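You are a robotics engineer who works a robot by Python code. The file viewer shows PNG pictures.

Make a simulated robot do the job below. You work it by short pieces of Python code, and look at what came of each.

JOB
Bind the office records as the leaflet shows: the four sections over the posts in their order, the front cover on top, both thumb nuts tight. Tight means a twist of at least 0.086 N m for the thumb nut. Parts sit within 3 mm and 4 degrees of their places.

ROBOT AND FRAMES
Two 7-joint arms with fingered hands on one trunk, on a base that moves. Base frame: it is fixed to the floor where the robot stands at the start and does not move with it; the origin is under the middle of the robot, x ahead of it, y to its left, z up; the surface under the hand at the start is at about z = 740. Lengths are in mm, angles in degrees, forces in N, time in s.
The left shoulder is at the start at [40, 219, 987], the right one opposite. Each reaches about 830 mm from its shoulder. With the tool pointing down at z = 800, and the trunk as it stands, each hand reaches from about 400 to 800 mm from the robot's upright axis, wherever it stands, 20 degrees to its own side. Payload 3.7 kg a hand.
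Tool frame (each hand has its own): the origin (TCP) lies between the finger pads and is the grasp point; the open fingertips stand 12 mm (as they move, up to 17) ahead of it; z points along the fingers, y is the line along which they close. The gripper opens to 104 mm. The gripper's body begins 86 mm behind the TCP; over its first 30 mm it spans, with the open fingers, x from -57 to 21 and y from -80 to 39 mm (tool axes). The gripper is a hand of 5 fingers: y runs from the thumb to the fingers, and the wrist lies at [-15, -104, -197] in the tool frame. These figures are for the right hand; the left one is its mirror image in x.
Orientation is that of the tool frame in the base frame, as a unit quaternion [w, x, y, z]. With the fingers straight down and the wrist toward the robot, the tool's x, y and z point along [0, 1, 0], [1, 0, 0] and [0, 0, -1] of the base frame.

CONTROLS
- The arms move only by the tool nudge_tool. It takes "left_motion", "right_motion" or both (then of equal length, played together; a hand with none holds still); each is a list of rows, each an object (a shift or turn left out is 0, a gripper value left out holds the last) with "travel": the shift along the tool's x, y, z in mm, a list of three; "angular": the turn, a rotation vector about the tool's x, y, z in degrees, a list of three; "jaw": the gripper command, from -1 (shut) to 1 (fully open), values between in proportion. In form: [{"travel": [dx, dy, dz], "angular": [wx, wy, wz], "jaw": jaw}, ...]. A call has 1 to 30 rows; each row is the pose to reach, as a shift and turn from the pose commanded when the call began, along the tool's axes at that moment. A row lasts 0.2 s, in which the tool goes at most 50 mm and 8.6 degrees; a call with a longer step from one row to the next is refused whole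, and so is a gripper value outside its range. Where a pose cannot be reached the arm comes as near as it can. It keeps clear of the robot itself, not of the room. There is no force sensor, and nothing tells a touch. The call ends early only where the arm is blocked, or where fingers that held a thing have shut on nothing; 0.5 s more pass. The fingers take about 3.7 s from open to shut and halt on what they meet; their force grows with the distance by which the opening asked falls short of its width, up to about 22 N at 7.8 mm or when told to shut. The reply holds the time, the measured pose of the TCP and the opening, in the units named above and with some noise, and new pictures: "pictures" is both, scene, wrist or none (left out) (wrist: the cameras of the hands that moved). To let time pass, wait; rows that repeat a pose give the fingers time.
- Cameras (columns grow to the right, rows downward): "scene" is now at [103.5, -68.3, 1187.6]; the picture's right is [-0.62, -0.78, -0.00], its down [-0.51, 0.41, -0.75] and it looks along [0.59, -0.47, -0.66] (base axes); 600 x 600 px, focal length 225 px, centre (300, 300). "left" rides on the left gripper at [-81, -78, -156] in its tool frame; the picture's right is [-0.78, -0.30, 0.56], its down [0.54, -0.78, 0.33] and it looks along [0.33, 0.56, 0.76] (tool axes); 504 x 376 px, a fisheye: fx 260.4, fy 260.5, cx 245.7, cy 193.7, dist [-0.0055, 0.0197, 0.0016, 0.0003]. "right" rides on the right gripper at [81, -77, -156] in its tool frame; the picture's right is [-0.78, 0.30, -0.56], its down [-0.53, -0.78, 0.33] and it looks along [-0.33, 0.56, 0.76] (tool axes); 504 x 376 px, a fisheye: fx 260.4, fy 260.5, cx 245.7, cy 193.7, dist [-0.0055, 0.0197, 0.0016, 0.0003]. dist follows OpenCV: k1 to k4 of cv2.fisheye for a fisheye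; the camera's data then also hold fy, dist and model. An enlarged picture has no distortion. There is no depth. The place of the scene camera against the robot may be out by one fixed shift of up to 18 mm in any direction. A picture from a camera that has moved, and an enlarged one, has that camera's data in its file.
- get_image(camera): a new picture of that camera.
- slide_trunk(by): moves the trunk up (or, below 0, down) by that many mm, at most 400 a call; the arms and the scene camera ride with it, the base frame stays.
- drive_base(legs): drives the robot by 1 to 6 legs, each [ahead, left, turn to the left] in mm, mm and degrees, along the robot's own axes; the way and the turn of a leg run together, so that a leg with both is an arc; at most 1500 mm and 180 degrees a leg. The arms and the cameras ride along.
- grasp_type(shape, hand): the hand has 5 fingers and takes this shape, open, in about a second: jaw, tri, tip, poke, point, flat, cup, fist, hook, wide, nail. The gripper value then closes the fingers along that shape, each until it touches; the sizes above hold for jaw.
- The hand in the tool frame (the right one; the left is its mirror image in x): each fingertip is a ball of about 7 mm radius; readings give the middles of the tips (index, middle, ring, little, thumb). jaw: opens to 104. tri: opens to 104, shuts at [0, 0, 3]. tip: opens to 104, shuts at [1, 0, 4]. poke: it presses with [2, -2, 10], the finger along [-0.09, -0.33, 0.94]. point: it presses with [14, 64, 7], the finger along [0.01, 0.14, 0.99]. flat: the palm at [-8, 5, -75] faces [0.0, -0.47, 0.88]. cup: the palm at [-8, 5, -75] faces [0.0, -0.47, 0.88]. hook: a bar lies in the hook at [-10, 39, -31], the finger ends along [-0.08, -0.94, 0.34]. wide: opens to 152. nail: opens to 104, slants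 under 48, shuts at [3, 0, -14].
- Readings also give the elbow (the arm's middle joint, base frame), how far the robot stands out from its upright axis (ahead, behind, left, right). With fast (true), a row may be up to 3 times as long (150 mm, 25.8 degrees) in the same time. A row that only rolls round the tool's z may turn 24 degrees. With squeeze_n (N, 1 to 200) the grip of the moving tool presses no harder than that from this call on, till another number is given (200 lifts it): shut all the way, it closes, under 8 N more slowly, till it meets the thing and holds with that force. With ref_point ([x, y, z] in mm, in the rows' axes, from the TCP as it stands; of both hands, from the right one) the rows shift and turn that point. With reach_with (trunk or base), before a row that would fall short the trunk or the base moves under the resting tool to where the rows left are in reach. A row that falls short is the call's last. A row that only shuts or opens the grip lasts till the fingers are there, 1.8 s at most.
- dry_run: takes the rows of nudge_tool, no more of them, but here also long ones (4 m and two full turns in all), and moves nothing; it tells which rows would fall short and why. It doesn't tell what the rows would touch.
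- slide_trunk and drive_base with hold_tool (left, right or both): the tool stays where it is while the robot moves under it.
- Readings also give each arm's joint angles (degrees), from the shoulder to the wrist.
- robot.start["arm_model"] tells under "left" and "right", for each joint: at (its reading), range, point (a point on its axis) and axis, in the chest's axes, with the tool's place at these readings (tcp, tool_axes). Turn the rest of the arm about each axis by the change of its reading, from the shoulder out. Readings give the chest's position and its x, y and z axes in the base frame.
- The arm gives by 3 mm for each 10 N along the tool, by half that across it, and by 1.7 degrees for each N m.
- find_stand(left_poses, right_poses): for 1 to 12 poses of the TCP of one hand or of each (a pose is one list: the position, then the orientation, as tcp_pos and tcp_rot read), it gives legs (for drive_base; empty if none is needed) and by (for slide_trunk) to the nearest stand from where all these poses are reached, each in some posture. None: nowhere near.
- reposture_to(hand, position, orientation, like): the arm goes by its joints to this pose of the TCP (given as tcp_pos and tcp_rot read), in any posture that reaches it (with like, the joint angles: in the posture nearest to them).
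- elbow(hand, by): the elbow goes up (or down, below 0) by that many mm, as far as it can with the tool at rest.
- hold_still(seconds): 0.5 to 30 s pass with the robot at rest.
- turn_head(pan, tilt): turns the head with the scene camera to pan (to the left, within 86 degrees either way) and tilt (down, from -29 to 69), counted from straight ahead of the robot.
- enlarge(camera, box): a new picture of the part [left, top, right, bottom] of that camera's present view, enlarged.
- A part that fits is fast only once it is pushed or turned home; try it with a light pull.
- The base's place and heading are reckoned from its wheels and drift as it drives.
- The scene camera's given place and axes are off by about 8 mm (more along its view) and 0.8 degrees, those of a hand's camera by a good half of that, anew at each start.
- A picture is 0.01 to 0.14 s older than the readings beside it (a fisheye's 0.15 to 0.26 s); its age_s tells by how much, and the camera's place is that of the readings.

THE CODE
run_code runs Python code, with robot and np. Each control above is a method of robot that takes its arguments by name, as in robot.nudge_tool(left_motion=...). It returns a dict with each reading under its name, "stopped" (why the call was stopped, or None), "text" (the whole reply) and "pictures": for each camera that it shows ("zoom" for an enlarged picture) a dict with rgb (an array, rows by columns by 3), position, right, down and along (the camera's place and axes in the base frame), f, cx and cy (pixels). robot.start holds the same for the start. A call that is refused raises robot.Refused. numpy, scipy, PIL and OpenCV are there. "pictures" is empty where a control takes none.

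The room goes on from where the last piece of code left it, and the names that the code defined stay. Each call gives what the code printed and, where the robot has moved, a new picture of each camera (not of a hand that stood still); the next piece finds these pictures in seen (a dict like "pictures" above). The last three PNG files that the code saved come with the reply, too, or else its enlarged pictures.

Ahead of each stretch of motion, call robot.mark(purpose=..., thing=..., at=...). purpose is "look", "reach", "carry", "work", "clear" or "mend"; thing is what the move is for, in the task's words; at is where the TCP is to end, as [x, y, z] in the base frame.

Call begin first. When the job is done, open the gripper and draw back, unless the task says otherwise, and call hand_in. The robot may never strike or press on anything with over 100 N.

Request:
begin()

```text
The code runs in /workdir/runs/start0.
time: 0.0
left_tcp_pos: [360.1, -22.0, 1065.6]
left_tcp_rot: [0.0, 0.706, 0.708, 0.0]
left_grip_width: 103.5
left_shape: jaw
left_fingertips: [[-5.5, 58.3, 2.6], [10.8, 59.3, 4.1], [27.0, 59.6, -0.2], [42.8, 57.6, -19.4], [-0.4, -59.4, 2.2]]
left_joint angles: [131.5, 14.5, -77.9, 101.8, 97.1, -102.0, 88.6]
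left_elbow: [271.7, 280.1, 1197.1]
right_tcp_pos: [361.4, -466.9, 1043.3]
right_tcp_rot: [0.0, 0.706, 0.708, 0.0]
right_grip_width: 103.7
right_shape: jaw
right_fingertips: [[6.1, 57.2, 3.0], [-10.0, 58.8, 3.8], [-28.1, 59.0, -0.1], [-43.0, 57.4, -19.3], [-0.4, -59.6, 2.1]]
right_joint angles: [76.9, 77.6, -17.6, 100.0, 84.0, -114.1, 14.6]
right_elbow: [116.4, -525.5, 987.8]
trunk travel left (down, up): [-224.0, 247.0]
robot x, y, heading: [-0.5, 2.3, -0.1]
stands out: [438.0, 429.0, 336.0, 594.0]
chest position: [1.1, -3.4, 986.2]
chest axes: [[1.0, 0.0, -0.0004], [0.0, 1.0, 0.0021], [0.0004, -0.0021, 1.0]]
head pan, tilt: [-38.4, 40.9]
at 0 s; pictures: scene, right, left
```

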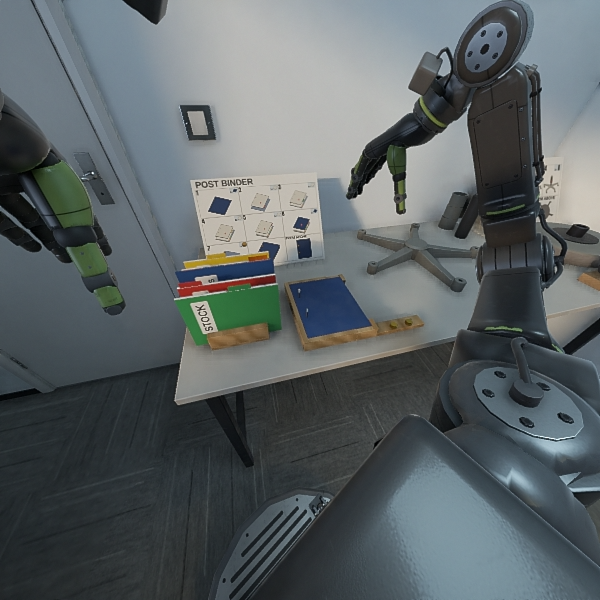

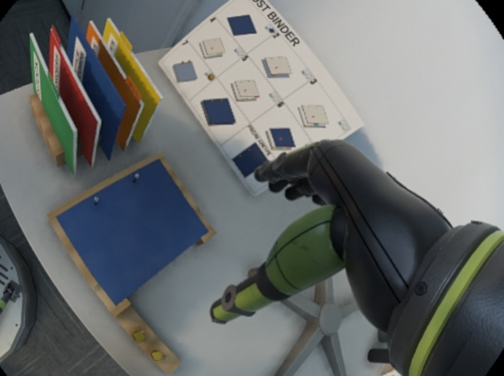

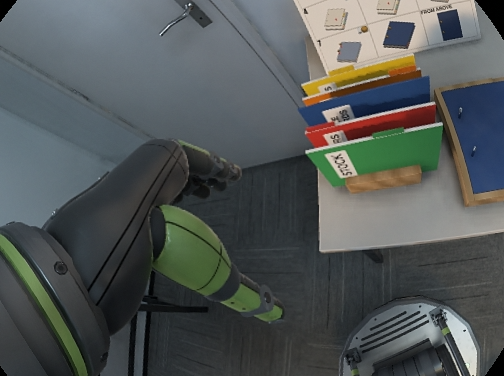

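```python
from PIL import Image
import json
def save(p,name):
    Image.fromarray(p['rgb']).save(name)
r=robot.enlarge(camera='scene',box=[185,160,335,285]); save(r['pictures']['zoom'],'a.png')
print(r['text'])
print({k:v for k,v in r['pictures']['zoom'].items() if k!='rgb'}, r['pictures']['zoom']['rgb'].shape)
r=robot.enlarge(camera='right',box=[150,0,370,200]); save(r['pictures']['zoom'],'b.png')
r=robot.enlarge(camera='scene',box=[165,240,295,360]); save(r['pictures']['zoom'],'c.png')
print(robot.start.keys()); print(robot.start['arm_model'])
```

```text
4.00 times; it has an f, cx and cy of its own
{'position': array([ 103.5,  -68.3, 1187.6]), 'right': array([-0.621 , -0.7838, -0.0014]), 'down': array([-0.5135,  0.4082, -0.7548]), 'along': array([ 0.5922, -0.468 , -0.6559]), 'f': 901.2, 'cx': 460.0, 'cy': 610.0, 'age_s': 0.029} (600, 600, 3)
dict_keys(['stopped', 'text', 'time', 'left_tcp_pos', 'left_tcp_rot', 'left_grip_width', 'left_shape', 'left_fingertips', 'left_joint angles', 'left_elbow', 'right_tcp_pos', 'right_tcp_rot', 'right_grip_width', 'right_shape', 'right_fingertips', 'right_joint angles', 'right_elbow', 'trunk travel left (down, up)', 'robot x, y, heading', 'stands out', 'chest position', 'chest axes', 'head pan, tilt', 'pictures', 'arm_model'])
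{'left': {'at': [131.46, 14.54, -77.88, 101.76, 97.06, -101.96, 88.57], 'range': [[-66.0, 170.0], [-23.0, 147.0], [-147.0, 147.0], [2.0, 144.0], [-164.0, 164.0], [-115.0, 115.0], [-172.0, 172.0]], 'point': [[39.6, 152.7, 0.3], [39.6, 221.2, 0.1], [108.6, 245.2, 61.1], [270.5, 282.3, 209.8], [275.2, 191.8, 240.9], [254.5, -2.7, 277.7], [287.6, -2.9, 233.7]], 'axis': [[0.0, -1.0, 0.0021], [-0.6624, 0.0016, 0.7492], [-0.7252, -0.2523, -0.6406], [0.6871, -0.2047, -0.6972], [0.104, 0.9773, -0.1845], [-0.7981, -0.0287, -0.6018], [-0.6021, 0.0028, 0.7984]], 'slides': [False, False, False, False, False, False, False], 'tcp': [359.0, -18.5, 80.5], 'tool_axes': [[-0.0012, 1.0, -0.0044], [1.0, 0.0012, 0.0004], [0.0004, -0.0044, -1.0]]}, 'right': {'at': [76.91, 77.64, -17.58, 99.97, 83.96, -114.1, 14.63], 'range': [[-66.0, 170.0], [-23.0, 147.0], [-147.0, 147.0], [2.0, 144.0], [-164.0, 164.0], [-115.0, 115.0], [-172.0, 172.0]], 'point': [[39.6, -148.6, 0.9], [39.6, -217.1, 1.1], [59.5, -310.0, -3.4], [115.8, -525.6, 3.6], [164.7, -522.6, 85.9], [256.2, -475.9, 256.5], [289.3, -476.1, 212.6]], 'axis': [[0.0, -1.0, 0.0021], [-0.2261, -0.002, -0.9741], [0.2085, -0.9769, -0.0464], [-0.8387, -0.203, 0.5053], [0.4593, 0.2347, 0.8567], [0.2026, -0.9667, 0.1562], [0.602, -0.0028, -0.7985]], 'slides': [False, False, False, False, False, False, False], 'tcp': [360.6, -461.7, 59.2], 'tool_axes': [[-0.001, 1.0, -0.0043], [1.0, 0.001, 0.0002], [0.0002, -0.0043, -1.0]]}}
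at 0 s; pictures: a.png, b.png, c.png
```

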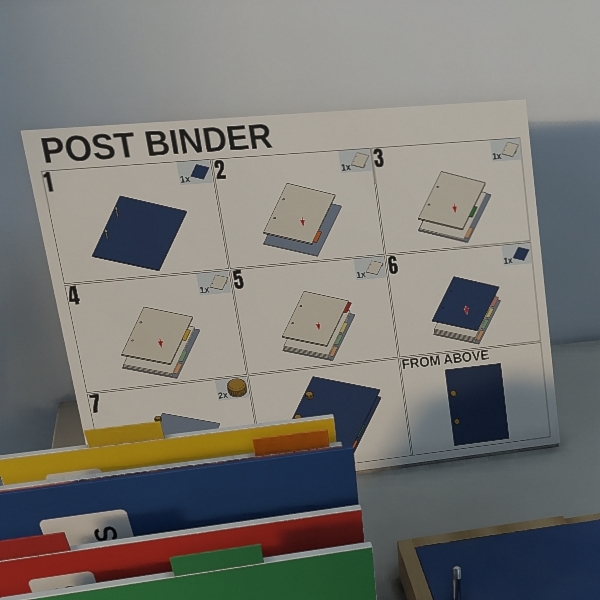

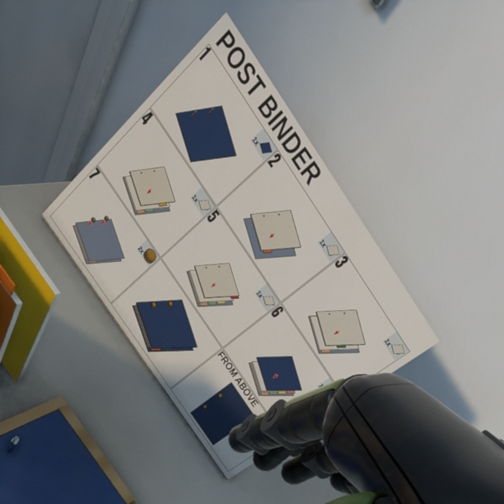

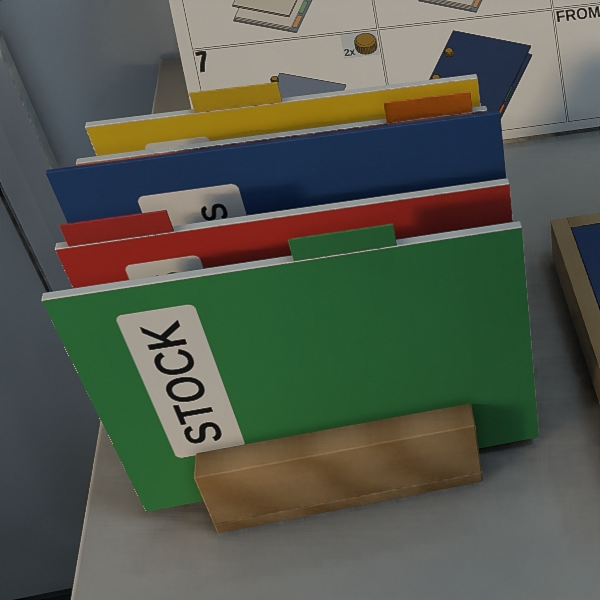

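```python
Z={}
def zoom(cam,box,name):
    r=robot.enlarge(camera=cam,box=box); p=r['pictures']['zoom']; Z[name]=p; save(p,name+'.png'); return p
zoom('scene',[240,185,320,265],'a')
zoom('scene',[200,205,280,285],'b')
zoom('scene',[275,255,395,375],'c')
```

```text
at 0 s; pictures: a.png, b.png, c.png
```

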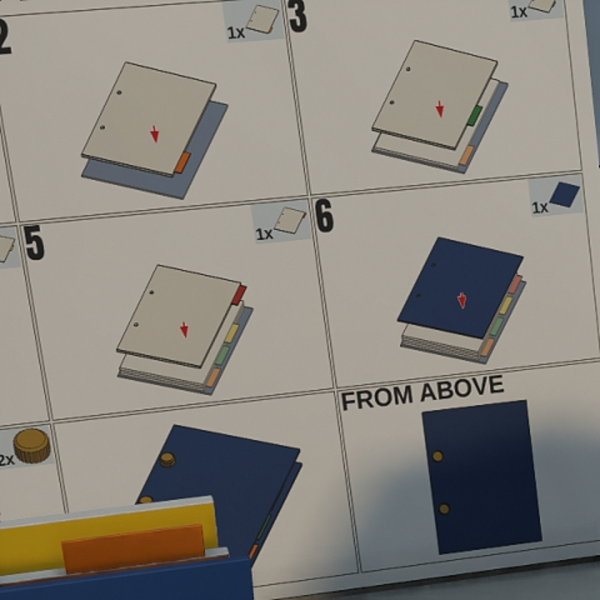

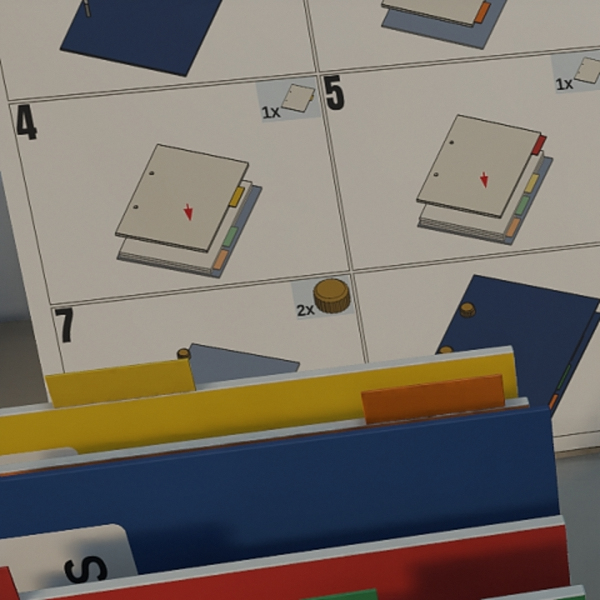

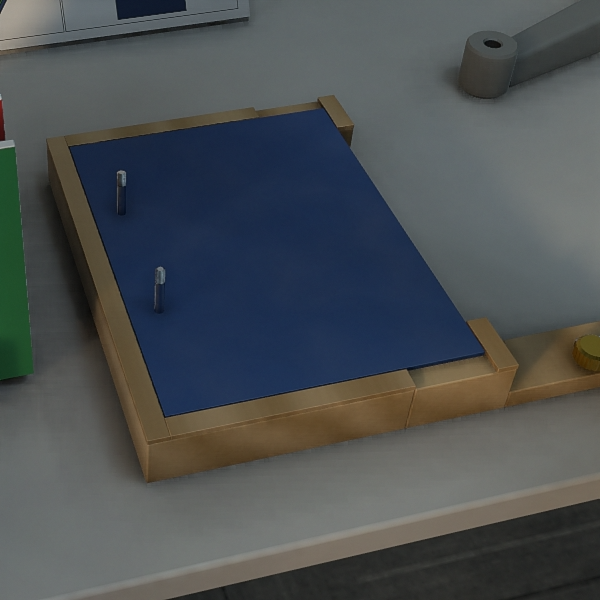

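```python
S0=robot.start['pictures']
for k,p in S0.items(): print(k,{a:b for a,b in p.items() if a!='rgb'})
zoom('right',[10,5,190,185],'r_rack')
zoom('right',[35,140,225,330],'r_tray')
zoom('left',[290,40,460,210],'l_rack')
```

```text
scene {'position': array([ 103.5,  -68.3, 1187.6]), 'right': array([-0.621 , -0.7838, -0.0014]), 'down': array([-0.5135,  0.4082, -0.7548]), 'along': array([ 0.5922, -0.468 , -0.6559]), 'f': 225.3, 'cx': 300.0, 'cy': 300.0, 'age_s': 0.029}
right {'position': array([ 283.6, -386.9, 1198.7]), 'right': array([ 0.2967, -0.7757,  0.557 ]), 'down': array([-0.7758, -0.5359, -0.3331]), 'along': array([ 0.557 , -0.3332, -0.7607]), 'f': 260.4, 'cx': 245.7, 'cy': 193.7, 'fy': 260.5, 'dist': array([-0.0055,  0.0197,  0.0016,  0.0003]), 'model': 'fisheye', 'age_s': 0.22}
left {'position': array([ 283.3, -104.7, 1221.8]), 'right': array([-0.2966, -0.7767, -0.5556]), 'down': array([-0.7775,  0.5343, -0.3319]), 'along': array([ 0.5546,  0.3335, -0.7623]), 'f': 260.4, 'cx': 245.7, 'cy': 193.7, 'fy': 260.5, 'dist': array([-0.0055,  0.0197,  0.0016,  0.0003]), 'model': 'fisheye', 'age_s': 0.181}
at 0 s; pictures: r_rack.png, r_tray.png, l_rack.png
```

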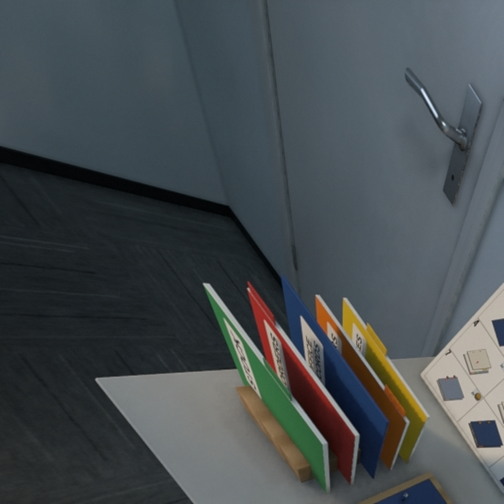

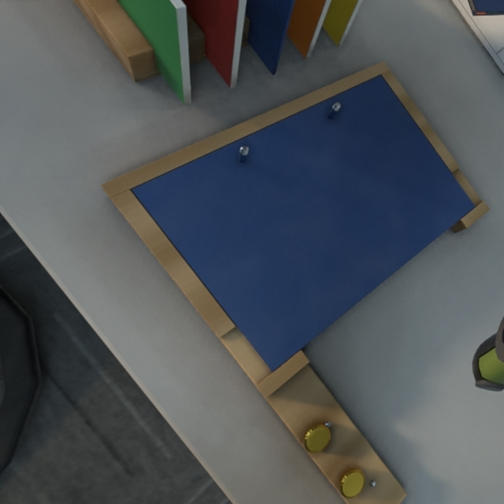

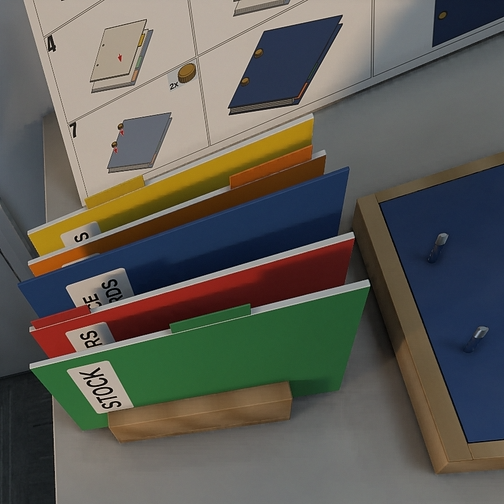

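```python
Z['s_tray']=Z['c']
zoom('scene',[365,290,435,360],'s_nuts')
zoom('right',[105,290,191,376],'r_nuts')
zoom('left',[400,70,504,220],'l_tray')
```

```text
at 0 s; pictures: s_nuts.png, r_nuts.png, l_tray.png
```

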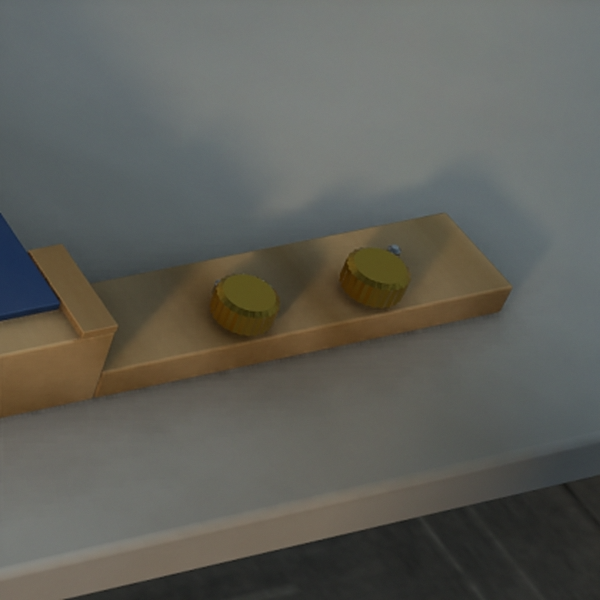

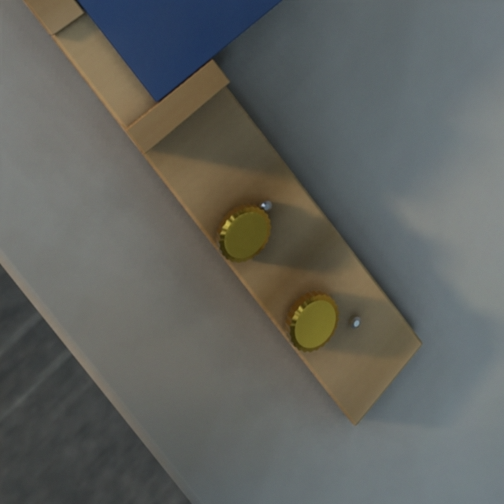

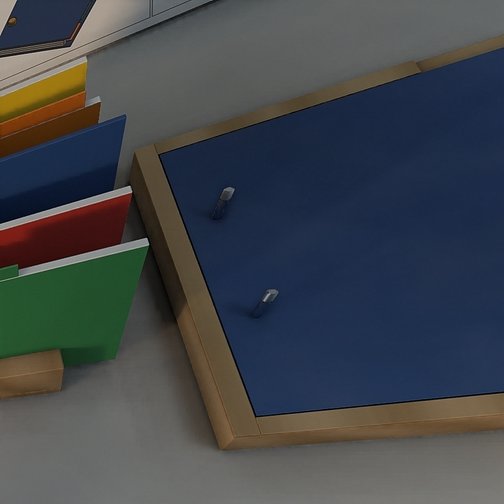

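```python
import cv2
from scipy.spatial.transform import Rotation as Rot
np.set_printoptions(precision=1,suppress=True,linewidth=150)
def ray(p,uv):
    u,v=uv
    if p.get('model')=='fisheye':
        K=np.array([[p['f'],0,p['cx']],[0,p['fy'],p['cy']],[0,0,1.]])
        x,y=cv2.fisheye.undistortPoints(np.array([[[u,v]]],float),K,np.array(p['dist'],float))[0,0]
    else:
        x=(u-p['cx'])/p['f']; y=(v-p['cy'])/p.get('fy',p['f'])
    d=x*np.array(p['right'])+y*np.array(p['down'])+np.array(p['along'])
    return np.array(p['position'],float),d/np.linalg.norm(d)
def proj(p,X):
    d=np.array(X,float)-p['position']; c=np.array([d@p['right'],d@p['down'],d@p['along']])
    if p.get('model')=='fisheye':
        r=np.hypot(c[0],c[1]); th=np.arctan2(r,c[2]); k=p['dist']
        td=th*(1+k[0]*th**2+k[1]*th**4+k[2]*th**6+k[3]*th**8)
        return np.array([p['cx']+p['f']*td*c[0]/r,p['cy']+p['fy']*td*c[1]/r])
    return np.array([p['cx']+p['f']*c[0]/c[2],p['cy']+p.get('fy',p['f'])*c[1]/c[2]])
def tri(obs):
    A=np.zeros((3,3));b=np.zeros(3);R=[]
    for p,uv in obs:
        if isinstance(p,str): p=Z[p]
        o,d=ray(p,uv);M=np.eye(3)-np.outer(d,d);A+=M;b+=M@o;R.append((o,d))
    X=np.linalg.solve(A,b)
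    return X,np.array([np.linalg.norm(np.cross(X-o,d)) for o,d in R])
def onz(p,uv,z):
    if isinstance(p,str): p=Z[p]
    o,d=ray(p,uv);return o+d*(z-o[2])/d[2]
Z['s_rack']=robot.enlarge(camera='scene',box=[165,240,295,360])['pictures']['zoom']
for n in ['r_tray','l_tray','l_rack','r_rack']: print(n,{a:b for a,b in Z[n].items() if a!='rgb'})
pts={
'post far top':[('s_tray',(121,172)),('r_tray',(336,106)),('l_tray',(229,190))],
'post near top':[('s_tray',(160.5,269)),('r_tray',(244,150)),('l_tray',(272,292))],
'post far base':[('s_tray',(121,213)),('r_tray',(333,116)),('l_tray',(217,217))],
'post near base':[('s_tray',(158,311)),('r_tray',(245,160)),('l_tray',(257,315))],
'cover farleft':[('s_tray',(68,147)),('r_tray',(381,75)),('l_tray',(159,154))],
'cover nearleft':[('s_tray',(165,416)),('r_tray',(131,190)),('l_tray',(256,416))],
'cover nearright':[('s_tray',(485,353)),('r_tray',(272,371))],
'cover farright':[('s_tray',(323,108)),('r_tray',(476,205))],
'tray nearleft top':[('s_tray',(147,441)),('r_tray',(103,187)),('l_tray',(234,436))],
'tray nearleft bot':[('s_tray',(147,482)),('l_tray',(221,448))],
'green TL':[('s_rack',(42,297)),('r_rack',(205,284)),('l_rack',(29,366))],
'green TR':[('s_rack',(521,226)),('r_rack',(324,446)),('l_rack',(369,284))],
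'green BR':[('s_rack',(538,437)),('r_rack',(326,491)),('l_rack',(339,390))],
'green BL':[('s_rack',(146,511)),('l_rack',(82,431))],
'red TR':[('s_rack',(509,182)),('r_rack',(356,434)),('l_rack',(353,236))],
'red TL':[('s_rack',(55,247)),('r_rack',(248,290)),('l_rack',(29,331))],
'blue TR':[('s_rack',(500,114)),('r_rack',(388,423)),('l_rack',(349,168))],
'blue TL':[('s_rack',(47,170)),('r_rack',(283,277)),('l_rack',(18,283))],
'orange TR':[('s_rack',(485,108)),('r_rack',(408,421)),('l_rack',(325,153))],
'orange TL':[('s_rack',(76,161)),('r_rack',(316,295)),('l_rack',(28,264))],
'yellow TR':[('s_rack',(477,77)),('r_rack',(427,416)),('l_rack',(313,117))],
'yellow TL':[('s_rack',(86,125)),('r_rack',(343,298)),('l_rack',(27,232))],
'nut1':[('s_nuts',(246,294)),('r_nuts',(245,235))],
'nut2':[('s_nuts',(377,266)),('r_nuts',(313,324))],
'peg2':[('s_nuts',(395,248)),('r_nuts',(356,322))],
'board c1':[('s_nuts',(511,286)),('r_nuts',(356,424))],
'board c2':[('s_nuts',(446,212)),('r_nuts',(421,343))],
}
for k,o in pts.items(): print(k,*tri(o))
```

```text
r_tray {'position': array([ 283.6, -386.9, 1198.7]), 'right': array([ 0.3, -0.8,  0.6]), 'down': array([-0.8, -0.5, -0.3]), 'along': array([ 0.6, -0.3, -0.8]), 'f': 459.1, 'cx': 540.6, 'cy': 138.9, 'age_s': 0.22}
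l_tray {'position': array([ 283.3, -104.7, 1221.8]), 'right': array([-0.3, -0.8, -0.6]), 'down': array([-0.8,  0.5, -0.3]), 'along': array([ 0.6,  0.3, -0.8]), 'f': 507.8, 'cx': -343.1, 'cy': 415.9, 'age_s': 0.181}
l_rack {'position': array([ 283.3, -104.7, 1221.8]), 'right': array([-0.3, -0.8, -0.6]), 'down': array([-0.8,  0.5, -0.3]), 'along': array([ 0.6,  0.3, -0.8]), 'f': 464.7, 'cx': -80.2, 'cy': 442.3, 'age_s': 0.181}
r_rack {'position': array([ 283.6, -386.9, 1198.7]), 'right': array([ 0.3, -0.8,  0.6]), 'down': array([-0.8, -0.5, -0.3]), 'along': array([ 0.6, -0.3, -0.8]), 'f': 238.8, 'cx': 511.9, 'cy': 511.9, 'age_s': 0.22}
post far top [ 474.7 -364.4  809.6] [4.8 2.7 3. ]
post near top [ 403.7 -331.2  809.4] [3.9 2.3 3.3]
post far base [ 477.4 -366.   778.8] [4.4 2.3 4.4]
post near base [ 405.2 -332.2  779. ] [4.1 2.4 4.4]
cover farleft [ 544.  -379.5  779.4] [5.4 2.4 3.5]
cover nearleft [ 349.9 -288.3  781.5] [3.3 2.1 3.8]
cover nearright [ 283.2 -435.   784.5] [2.9 2.9]
cover farright [ 478.3 -527.5  779.3] [4.2 4.2]
tray nearleft top [ 345.  -273.8  779.2] [3.6 2.4 3.9]
tray nearleft bot [ 340.8 -267.6  763.2] [0.6 0.6]
green TL [521.2 -81.3 897.4] [0.9 0.6 1.3]
green TR [ 430.7 -269.6  898.1] [3.  1.9 2. ]
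green BR [ 428.7 -266.8  759.4] [0.8 3.3 4. ]
green BL [511.6 -81.2 761. ] [0.6 0.6]
red TR [ 463.3 -283.9  900.3] [1.6 1.5 2.7]
red TL [552.9 -96.4 896.6] [1.4 0.8 1.4]
blue TR [ 495.8 -303.3  915.3] [2.9 1.3 2.2]
blue TL [ 589.1 -110.1  914.1] [1.3 0.6 0.8]
orange TR [ 529.3 -314.6  899.4] [3.1 1.7 3.5]
orange TL [ 618.1 -126.6  897.5] [1.4 0.7 1.6]
yellow TR [ 559.1 -328.7  900.3] [3.2 1.2 2.8]
yellow TL [ 650.7 -141.9  897.6] [1.5 0.5 1.2]
nut1 [ 255.2 -487.9  777.4] [4.1 4.1]
nut2 [ 237.1 -525.3  779.9] [4.3 4.3]
peg2 [ 240.4 -543.5  773.2] [4. 4.]
board c1 [ 211.6 -560.5  769.7] [4.2 4.2]
board c2 [ 240.1 -573.5  770.1] [4.2 4.2]
at 0 s; pictures: 014_zoom.png
```

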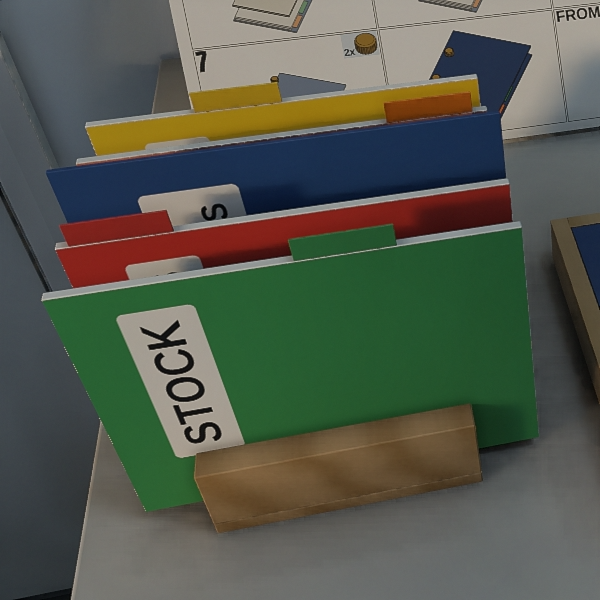

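```python
zoom('scene',[320,70,480,230],'s_hand')
zoom('scene',[0,130,200,330],'s_lhand')
zoom('scene',[290,280,330,320],'s_posts')
```

```text
at 0 s; pictures: s_hand.png, s_lhand.png, s_posts.png
```

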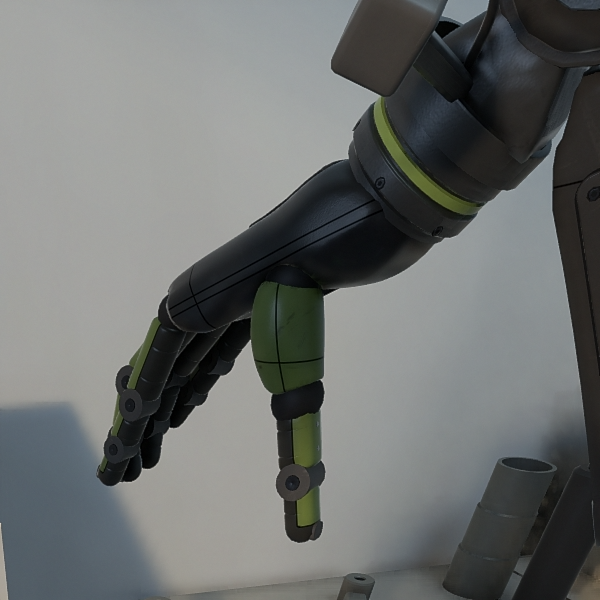

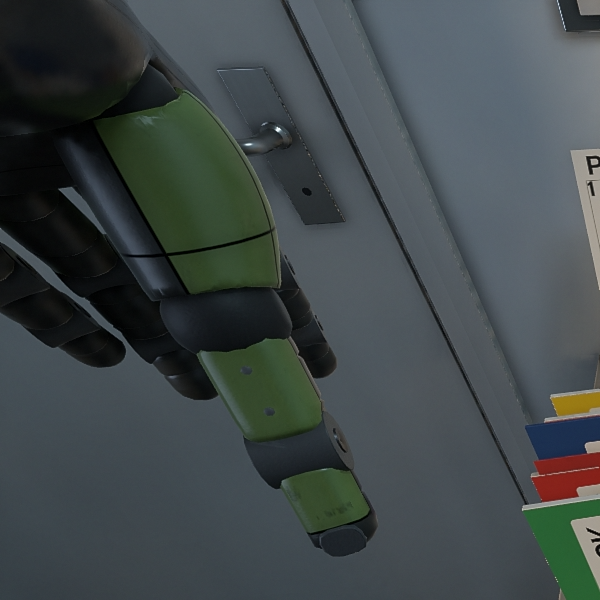

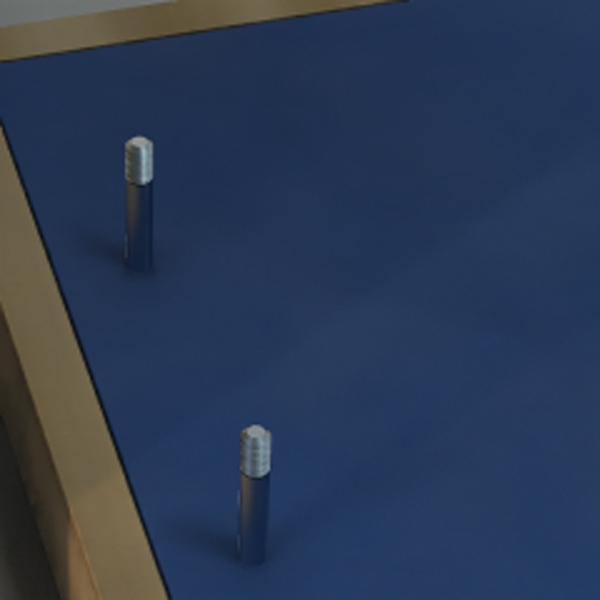

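```python
zoom('right',[40,85,170,180],'r_slots')
zoom('left',[328,30,372,74],'l_step7')
zoom('left',[378,12,422,56],'l_step8')
```

```text
at 0 s; pictures: r_slots.png, l_step7.png, l_step8.png
```

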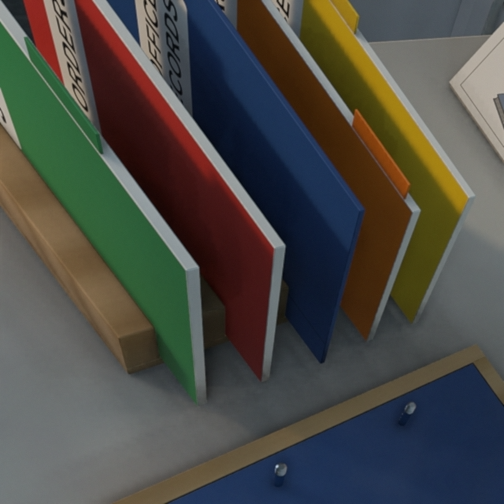

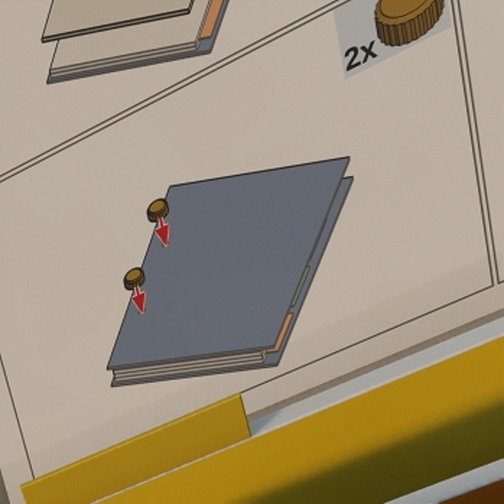

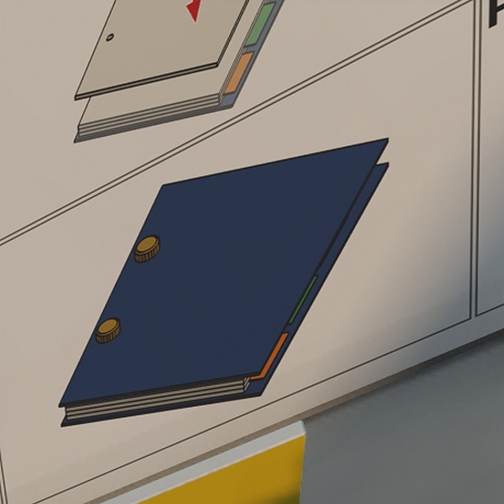

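```python
ang=np.radians(-25.3)
U=np.array([np.cos(ang),np.sin(ang),0]);V=np.array([-np.sin(ang),np.cos(ang),0]);W=np.array([0,0,1.])
T=np.array([U,V,W]).T   # table axes -> base
def tb(X): return T.T@np.array(X)
def bs(u,v,z): return T@np.array([u,v,z])
for k,o in pts.items(): print(k,tb(tri(o)[0]))
print('table corner',*[tb(x) if len(x)==3 and i==0 else x for i,x in enumerate(tri([(S0['scene'],(175,401)),('r_rack',(96,378)),(S0['left'],(319,251))]))])
print('leaflet TL',tb(tri([(S0['scene'],(190.5,179.5)),(Z['b'] if False else S0['scene'],(190.5,179.5)),(S0['left'],(291,-5))])[0]))
print('leaflet BR',tb(onz(S0['scene'],(325,259),750)))
print('chair leg',tb(onz('s_tray',(485,95),750)), tb(onz(S0['scene'],(457,290),750)),tb(onz(S0['scene'],(414,255),750)))
print('door handle',tb(tri([(S0['scene'],(88,175)),('r_rack',(463,135)),(S0['left'],(189,6))])[0]))
AM=robot.start['arm_model']
def q2R(q): return Rot.from_quat([q[1],q[2],q[3],q[0]]).as_matrix()
def R2q(R):
    x,y,z,w=Rot.from_matrix(R).as_quat(); return [w,x,y,z]
def fk(h,q,chest=np.array([1.1,-3.4,986.2])):
    m=AM[h];R=np.eye(3);t=np.zeros(3);P=[]
    for i in range(7):
        a=np.array(m['axis'][i]);a=a/np.linalg.norm(a);p=np.array(m['point'][i])
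        P.append(R@p+t+chest)
        Ri=Rot.from_rotvec(a*np.radians(q[i]-m['at'][i])).as_matrix()
        t=R@(p-Ri@p)+t;R=R@Ri
    return R@np.array(m['tcp'])+t+chest,R@np.array(m['tool_axes']).T,np.array(P)
from scipy.optimize import least_squares
def ik(h,p,R,q0,chest=np.array([1.1,-3.4,986.2]),w=0.02):
    rg=np.array(AM[h]['range']);q0=np.clip(np.array(q0,float),rg[:,0]+.01,rg[:,1]-.01)
    def f(q):
        a,B,_=fk(h,q,chest);return np.r_[a-p,np.degrees(Rot.from_matrix(B@R.T).as_rotvec())*4,w*(q-q0)]
    s=least_squares(f,q0,bounds=(rg[:,0],rg[:,1]));return s.x,np.linalg.norm(s.fun[:6])
Rdown=np.array([V,U,-W]).T
def ori(yaw=0,pitch=0,roll=0):
    # yaw about vertical; pitch about tool x (90: tool y down); roll about tool y
    return Rot.from_rotvec([0,0,np.radians(yaw)]).as_matrix()@Rdown@Rot.from_rotvec([np.radians(pitch),0,0]).as_matrix()@Rot.from_rotvec([0,np.radians(roll),0]).as_matrix()
print(np.round(T.T@ori(-90,90),2))
q=AM['right']['at']
for nm,p,R in [('pre',bs(613,46,940),ori()),('grasp',bs(613,46,880),ori()),('green',bs(505,46,880),ori()),('greenup',bs(505,46,950),ori()),('out',bs(560,-190,990),ori()),('mid',bs(550,-230,950),ori(-45,40)),('place',bs(546,-245,830),ori(-90,82)),('low',bs(546,-245,805),ori(-90,80)),('back',bs(546,-310,815),ori(-90,80)),('nut',np.array([255,-488,775.]),ori(-30,0))]:
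    q,e=ik('right',p,R,q);print(nm,q,round(e,1),'elbow',tb(fk('right',q)[2][3]),'wrist',tb(fk('right',q)[2][5]))
```

```text
post far top [ 584.9 -126.5  809.6]
post near top [ 506.5 -126.9  809.4]
post far base [ 588.  -126.9  778.8]
post near base [ 508.3 -127.2  779. ]
cover farleft [ 654.  -110.7  779.4]
cover nearleft [ 439.6 -111.1  781.5]
cover nearright [ 442.  -272.2  784.5]
cover farright [ 657.9 -272.5  779.3]
tray nearleft top [ 428.9 -100.1  779.2]
tray nearleft bot [422.5 -96.3 763.2]
green TL [505.9 149.2 897.4]
green TR [504.6 -59.7 898.1]
green BR [501.6 -58.  759.4]
green BL [497.2 145.2 761. ]
red TR [540.2 -58.7 900.3]
red TL [541.1 149.1 896.6]
blue TR [577.9 -62.3 915.3]
blue TL [579.6 152.2 914.1]
orange TR [613.  -58.2 899.4]
orange TL [612.9 149.7 897.5]
yellow TR [646.  -58.2 900.3]
yellow TL [648.9 149.8 897.6]
nut1 [ 439.2 -332.1  777.4]
nut2 [ 438.8 -373.6  779.9]
peg2 [ 449.6 -388.6  773.2]
board c1 [ 430.9 -416.3  769.7]
board c2 [ 462.2 -415.9  770.1]
table corner [380.8 182.  742.3] [3.2 2.  2.6]
leaflet TL [ 612.1   75.8 1083.8]
leaflet BR [ 820.  -275.1  750. ]
chair leg [ 689.1 -400.8  750. ] [ 548.1 -618.   750. ] [ 770.2 -616.8  750. ]
door handle [1059.8  446.4 1019.2]
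[[ 1.  0. -0.]
 [ 0. -0.  1.]
 [ 0. -1. -0.]]
pre [  81.9   30.4  -48.    90.4   41.3 -113.7   58.4] 0.0 elbow [ 447.4 -195.8  961.3] wrist [ 508.6   31.  1137.2]
grasp [  74.3   32.8  -49.5   94.8   38.9 -109.    61.7] 0.0 elbow [ 441.4 -211.2  925.7] wrist [ 508.6   31.  1077.2]
green [  83.6   38.6  -64.1  116.6   55.2 -115.    86.7] 0.0 elbow [ 443.2 -237.8  967.4] wrist [ 400.6   31.  1077.2]
greenup [  98.1   38.2  -68.3  111.    66.2 -115.    86. ] 0.0 elbow [ 441.  -235.9 1032. ] wrist [ 400.6   31.  1147.2]
out [ 100.2   75.3  -61.   110.3   73.6 -105.2   51.5] 0.0 elbow [ 345.2 -415.1 1014.7] wrist [ 455.6 -204.9 1187.2]
mid [ 122.1   73.2  -97.3   82.3   99.6 -115.    81.6] 0.0 elbow [ 344.1 -410.6 1044.7] wrist [ 572.5 -273.7 1168.2]
place [ 115.2   99.2 -115.5   87.3  130.4  -79.4   99.7] 0.0 elbow [ 242.4 -478.8  966.1] wrist [ 531.  -425.8  960.8]
low [ 113.7   98.7 -118.    87.6  129.4  -76.3   98. ] 0.0 elbow [ 244.2 -478.2  967. ] wrist [ 531.  -421.1  942.1]
back [ 114.6  100.2 -115.5   76.6  129.3  -86.6   90.6] 0.0 elbow [ 237.8 -480.4  964.2] wrist [ 531.  -486.1  952.1]
nut [ 105.2  119.7 -104.   141.9   48.8  -87.3   77.3] 0.0 elbow [ 131.9 -497.1  946.3] wrist [ 341.2 -293.   972.2]
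at 0 s; pictures: none, as the robot has not moved
```

```python
print('leaflet TR',*[tb(tri([(S0['scene'],(316,172.5)),(S0['right'],(363,125))])[0])], 'BR',tb(tri([(S0['scene'],(325,259)),(S0['right'],(255,196))])[0]))
keys=[('pre',bs(613,46,940),ori()),('grasp',bs(613,46,880),ori()),('green',bs(505,46,880),ori()),('greenup',bs(505,46,950),ori()),('out',bs(505,-190,990),ori()),('mid',bs(550,-230,950),ori(-45,40)),('place',bs(546,-245,830),ori(-90,82)),('low',bs(546,-245,805),ori(-90,80)),('back',bs(546,-310,815),ori(-90,80)),('nut',bs(439,-332,770),ori(30,0))]+[('scr%d'%y,bs(507,-127,810),ori(y)) for y in (120,90,45,0,-45,-90)]
for dz in (80,160):
    q=AM['right']['at'];ch=np.array([1.1,-3.4,986.2+dz]);print(dz)
    for nm,p,R in keys:
        q,e=ik('right',p,R,q,ch);print(nm,q,round(e,1),'elbow',tb(fk('right',q,ch)[2][3]))
CMD={h:(np.array(robot.start[h+'_tcp_pos'],float),q2R(robot.start[h+'_tcp_rot'])) for h in ('left','right')}
def row(h,p,R,jaw=None):
    p0,R0=CMD[h];d={'travel':[float(x) for x in R0.T@(p-p0)],'angular':[float(x) for x in np.degrees(Rot.from_matrix(R0.T@R).as_rotvec())]}
    if jaw is not None:d['jaw']=float(jaw)
    return d
r=robot.dry_run(right_motion=[row('right',p,R) for n,p,R in keys[:9]]);print(r['text'])
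```

```text
leaflet TR [1000.  -284.4  996.8] BR [ 833.3 -282.7  739.8]
80
pre [  70.7   32.6  -48.3   95.8   36.5 -108.    61.5] 0.0 elbow [ 437.6 -212.5  989.5]
grasp [  63.8   34.1  -50.4   97.3   33.1 -102.1   64.2] 0.0 elbow [ 426.9 -225.1  959.6]
green [  63.3   36.3  -56.   119.2   37.7 -115.    81.5] 0.0 elbow [ 424.6 -236.3  958.4]
greenup [  81.3   38.6  -63.4  117.2   53.3 -115.    86.5] 0.0 elbow [ 442.4 -237.9 1037.4]
out [ 85.1  87.7 -57.4 129.8  73.7 -95.9  62.4] 0.0 elbow [ 293.8 -454.7 1076.2]
mid [  81.7   77.3  -61.1   89.4   91.1 -111.2   82.7] 0.0 elbow [ 340.5 -420.9 1065. ]
place [ 65.7  94.6 -88.5  84.  144.  -64.9  82.9] 0.0 elbow [ 262.7 -471.2 1070.6]
low [ 64.3  93.1 -90.2  83.3 143.2 -62.1  81.7] 0.0 elbow [ 269.4 -468.  1066.5]
back [ 64.3  94.5 -90.8  72.6 146.5 -71.7  73.5] 0.0 elbow [ 262.6 -471.2 1069.9]
nut [  67.6  121.4 -100.5  123.    87.2  -21.9   -5.4] 0.0 elbow [ 126.  -495.2 1120.8]
scr120 [ 77.3  73.2 -85.2  93.9 122.8 -74.7 -81.4] 0.0 elbow [ 356.3 -405.1 1045.2]
scr90 [ 76.5  82.4 -86.5 106.2 114.2 -54.8 -51.8] 0.0 elbow [ 319.  -437.9 1054.7]
scr45 [ 74.5  88.5 -87.1 124.6  68.1 -45.   24.1] 0.0 elbow [ 291.3 -456.3 1061.4]
scr0 [ 72.6  78.4 -85.2 133.   42.  -78.9  86.3] 0.0 elbow [ 334.5 -425.  1044.7]
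scr-45 [  72.6   61.4  -82.4  124.5   50.5 -112.8  127.6] 0.0 elbow [ 393.  -355.5 1019.9]
scr-90 [  90.8   51.1 -102.4  106.1   81.  -115.   169.8] 0.0 elbow [ 425.2 -302.2 1066.6]
160
pre [  60.4   33.6  -49.1   97.2   30.4 -100.7   63.7] 0.0 elbow [ 420.9 -225.4 1024.5]
grasp [ 54.4  34.  -51.6  95.8  26.5 -93.8  66. ] 0.0 elbow [ 407.7 -233.4  999.6]
green [  48.1   34.7  -53.5  117.7   23.6 -108.4   77.7] 0.0 elbow [ 391.5 -244.4  976.3]
greenup [  60.3   35.6  -54.4  119.3   34.9 -115.    80.1] 0.0 elbow [ 419.6 -235.3 1025.3]
out [  16.3   53.7   13.9  134.5   45.2 -115.    44.7] 0.0 elbow [ 305.3 -385.7  976.6]
mid [  35.1   66.7  -12.4   92.4   73.7 -115.    79.5] 0.0 elbow [ 336.6 -405.3 1053.3]
place [  -0.8   44.5   30.    76.4   84.3 -100.8   92.6] 0.0 elbow [ 242.4 -383.6  928.4]
low [ -0.8  43.7  28.   74.8  81.8 -98.5  90.4] 0.0 elbow [ 240.8 -380.6  924.8]
back [  -0.8   49.6   31.2   63.8   83.9 -102.2   81.7] 0.0 elbow [ 250.2 -400.6  949.9]
nut [-42.4  33.5  45.8 115.5  65.6 -62.1 -25.3] 0.0 elbow [  64.2 -420.9  948.7]
scr120 [  20.7   37.8    0.8   88.9   76.9 -109.7  -82. ] 0.0 elbow [ 311.3 -312.7  920.5]
scr90 [  10.    32.9   13.2  101.3   67.7 -100.   -58.5] 0.0 elbow [ 265.3 -313.7  891.1]
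scr45 [  2.1  17.9  21.8 119.2  37.9 -93.3 -24.6] 0.0 elbow [ 202.5 -264.5  848.8]
scr0 [  3.    1.9  16.3 127.1  -4.5 -94.    7.5] 0.0 elbow [ 170.6 -181.6  831.9]
scr-45 [  10.9   -8.3    9.2  119.1  -42.7 -102.8   41.5] 0.0 elbow [ 184.4 -110.5  842.2]
scr-90 [  25.2  -16.2   17.1  101.1  -66.3 -115.    73.2] 0.0 elbow [229.4 -44.7 878.1]
every row is in reach
right fingertips at the last pose, as now bent (base frame): [[363.0, -521.0, 758.0], [348.0, -513.0, 757.0], [331.0, -509.0, 758.0], [310.0, -519.0, 763.0], [366.0, -501.0, 874.0]]
at 0 s; pictures: scene
```

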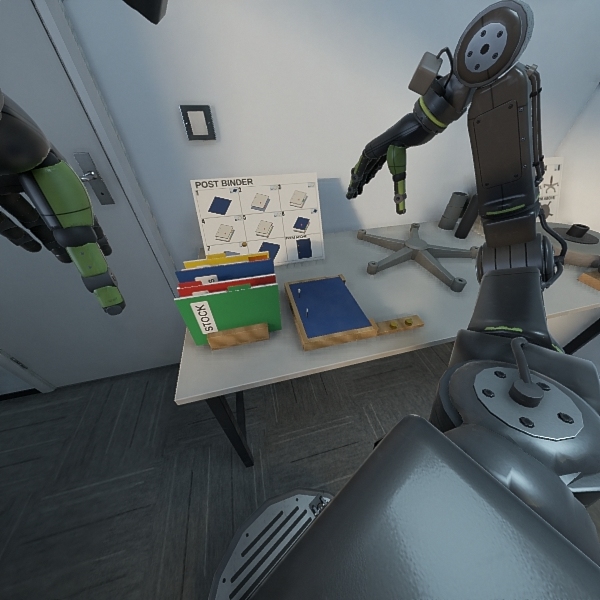

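```python
ch=np.array([1.1,-3.4,986.2+150])
Lp=bs(562,262,1074);LR=ori(-40)
print(Lp,ik('left',Lp,LR,AM['left']['at'],ch))
print(robot.dry_run(left_motion=[row('left',Lp,LR)])['text'])
cam=dict(S0['left']);R0=CMD['left'][1];M=LR@R0.T
cam['position']=Lp+M@(cam['position']-CMD['left'][0])
for k in('right','down','along'):cam[k]=M@cam[k]
for X in [bs(507,-127,810),bs(586,-127,810),bs(440,-111,780),bs(655,-111,780),bs(440,-272,780),bs(505,46,900),bs(647,46,900)]:print(proj(cam,X))
r=robot.get_image(camera='right');print(r.keys(),r['text'])
for i in range(3):
    p=robot.get_image(camera='right')['pictures']['right'];print(list(p['position']),list(p['along']))
```

```text
[ 620.1   -3.3 1074. ] (array([ 96.9,   8.7, -71.8,  45.4,  98.6, -75.8, -28.2]), np.float64(0.03843142534231296))
left hand would fall short: row 1 (row 1: the arm is stretched; short by 16.0 mm and 4.0 degrees; the last pose is in reach with the trunk moved by 50.0 mm; with reach_with the robot looks for a place from which the rows are in reach)
left fingertips at the last pose, as now bent (base frame): [[638.0, -59.0, 1072.0], [654.0, -53.0, 1071.0], [670.0, -46.0, 1075.0], [682.0, -37.0, 1094.0], [595.0, 50.0, 1073.0]]
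[422.3  82.3]
[385.1  78.4]
[453.8 103.1]
[356.4  90.5]
[456.   48.8]
[407.3 130.3]
[320.6 117.5]
dict_keys(['stopped', 'text', 'taken', 'pictures']) taken
[np.float64(283.6), np.float64(-386.9), np.float64(1198.7)] [np.float64(0.557), np.float64(-0.3332), np.float64(-0.7607)]
[np.float64(283.6), np.float64(-386.9), np.float64(1198.7)] [np.float64(0.557), np.float64(-0.3332), np.float64(-0.7607)]
[np.float64(283.6), np.float64(-386.9), np.float64(1198.7)] [np.float64(0.557), np.float64(-0.3332), np.float64(-0.7607)]
at 0 s; pictures: scene
```

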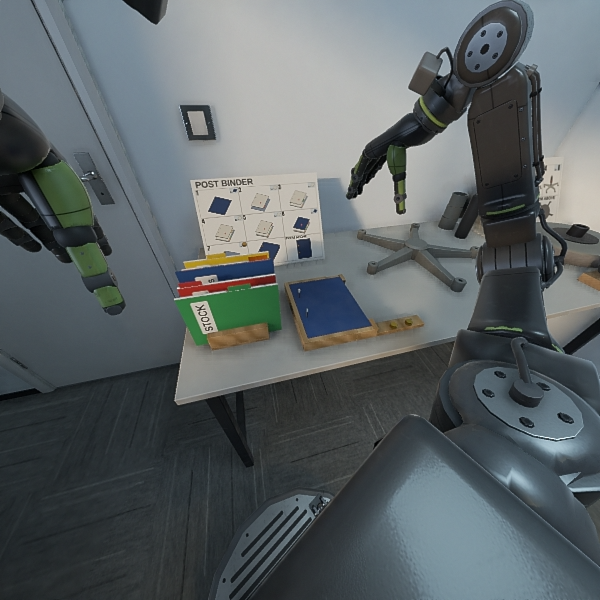

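```python
from PIL import ImageDraw
LM={'pF':bs(585.5,-126.7,809.6),'pN':bs(506,-126.9,809.5),'cFL':bs(654,-110.7,779.5),'cNL':bs(439.6,-111.1,780),'cNR':bs(441,-272.2,781),'cFR':bs(656,-272.5,779.5),
    'bTR':bs(577.9,-62.3,915.3),'bTL':bs(579.6,152.2,914.1),'gTR':bs(504.6,-59.7,898.1),'gTL':bs(505.9,149.2,897.4),'yTR':bs(646,-58.2,900),'yTL':bs(648.9,149.8,897.6),'oTR':bs(613,-58.2,899.4),'oTL':bs(612.9,149.7,897.5),'bd1':bs(430.9,-416.3,769.7)}
def tile(cam,X,full=None,size=None):
    if full is None: full=robot.get_image(camera=cam)['pictures'][cam]
    H,Wd=full['rgb'].shape[:2];c=proj(full,X)
    if not(2<c[0]<Wd-2 and 2<c[1]<H-2):return None
    s=size or (100 if cam=='scene' else 64)
    l=int(np.clip(c[0]-s/2,0,Wd-s));t=int(np.clip(c[1]-s/2,0,H-s))
    try:p=robot.enlarge(camera=cam,box=[l,t,l+s,t+s])['pictures']['zoom']
    except robot.Refused as e: print(e);return None
    p['cam']=cam;return p
CAL={c:np.zeros(6) for c in('scene','left','right')}
def cor(p,cam=None,x=None):
    cam=cam or p['cam'];x=CAL[cam] if x is None else x
    R=np.array([p['right'],p['down'],p['along']]).T;u_,_,vt=np.linalg.svd(R);R=u_@vt
    q=dict(p);q['position']=p['position']+R@x[:3];R=R@Rot.from_rotvec(np.radians(x[3:])).as_matrix()
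    q['right'],q['down'],q['along']=R.T;return q
TILES={};CROP={}
def grab(view,cam,names,src=None):
    src=src or LM
    full=cor(robot.get_image(camera=cam)['pictures'][cam],cam)
    for n in names:
        p=tile(cam,src[n],full)
        if p is not None:TILES[view,n]=p
def montage(keys,name,half=40,sc=3,cols=4,src=None,pred=None):
    src=src or LM
    keys=[k for k in keys if k in TILES];S=2*half*sc
    im=Image.new('RGB',(S*min(cols,len(keys)),S*((len(keys)+cols-1)//cols)))
    for i,k in enumerate(keys):
        p=TILES[k];c=pred(k) if pred else proj(cor(p),src[k[1]]);l,t=int(round(c[0]))-half,int(round(c[1]))-half
        a=np.array(Image.fromarray(p['rgb']).crop((l,t,l+2*half,t+2*half)).resize((S,S),Image.BICUBIC)).astype(float)
        a=np.clip(a*230/max(np.percentile(a,99.8),60),0,255)
        cr=Image.fromarray(a.astype(np.uint8));d=ImageDraw.Draw(cr);x,y=(c-[l,t])*sc
        for dx,dy in((1,0),(-1,0),(0,1),(0,-1)):d.line([x+4*dx,y+4*dy,x+10*dx,y+10*dy],fill=(255,0,255))
        d.text((3,3),'%s %s'%k,fill=(255,255,0));d.rectangle([0,0,S-1,S-1],outline=(0,0,0))
        ox,oy=S*(i%cols),S*(i//cols);im.paste(cr,(ox,oy));CROP[k]=(l,t,ox,oy,sc)
    im.save(name+'.png')
OBS={}
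def pick(view,d):
    for n,(x,y) in d.items():
        l,t,ox,oy,sc=CROP[view,n];OBS[view,n]=np.array([l+(x-ox)/sc,t+(y-oy)/sc])
for v,c in(('s0','scene'),('r0','right'),('l0','left')):
    grab(v,c,LM);montage([(v,n) for n in LM],'m_'+v)
print({k:round(p['f']) for k,p in TILES.items()})
```

```text
{('s0', 'pF'): 1352, ('s0', 'pN'): 1352, ('s0', 'cFL'): 1352, ('s0', 'cNL'): 1352, ('s0', 'cNR'): 1352, ('s0', 'cFR'): 1352, ('s0', 'bTR'): 1352, ('s0', 'bTL'): 1352, ('s0', 'gTR'): 1352, ('s0', 'gTL'): 1352, ('s0', 'yTR'): 1352, ('s0', 'yTL'): 1352, ('s0', 'oTR'): 1352, ('s0', 'oTL'): 1352, ('s0', 'bd1'): 1352, ('r0', 'pF'): 1645, ('r0', 'pN'): 1406, ('r0', 'cFL'): 1734, ('r0', 'cNL'): 1085, ('r0', 'cNR'): 1242, ('r0', 'cFR'): 1880, ('r0', 'bTR'): 1387, ('r0', 'bTL'): 791, ('r0', 'gTR'): 1128, ('r0', 'gTL'): 339, ('r0', 'yTR'): 1548, ('r0', 'yTL'): 948, ('r0', 'oTR'): 1485, ('r0', 'oTL'): 881, ('r0', 'bd1'): 1229, ('l0', 'pF'): 785, ('l0', 'pN'): 792, ('l0', 'cFL'): 863, ('l0', 'cNL'): 873, ('l0', 'bTR'): 886, ('l0', 'bTL'): 1711, ('l0', 'gTR'): 934, ('l0', 'gTL'): 1856, ('l0', 'yTR'): 912, ('l0', 'yTL'): 1562, ('l0', 'oTR'): 922, ('l0', 'oTL'): 1650}
at 0 s; pictures: m_s0.png, m_r0.png, m_l0.png
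```

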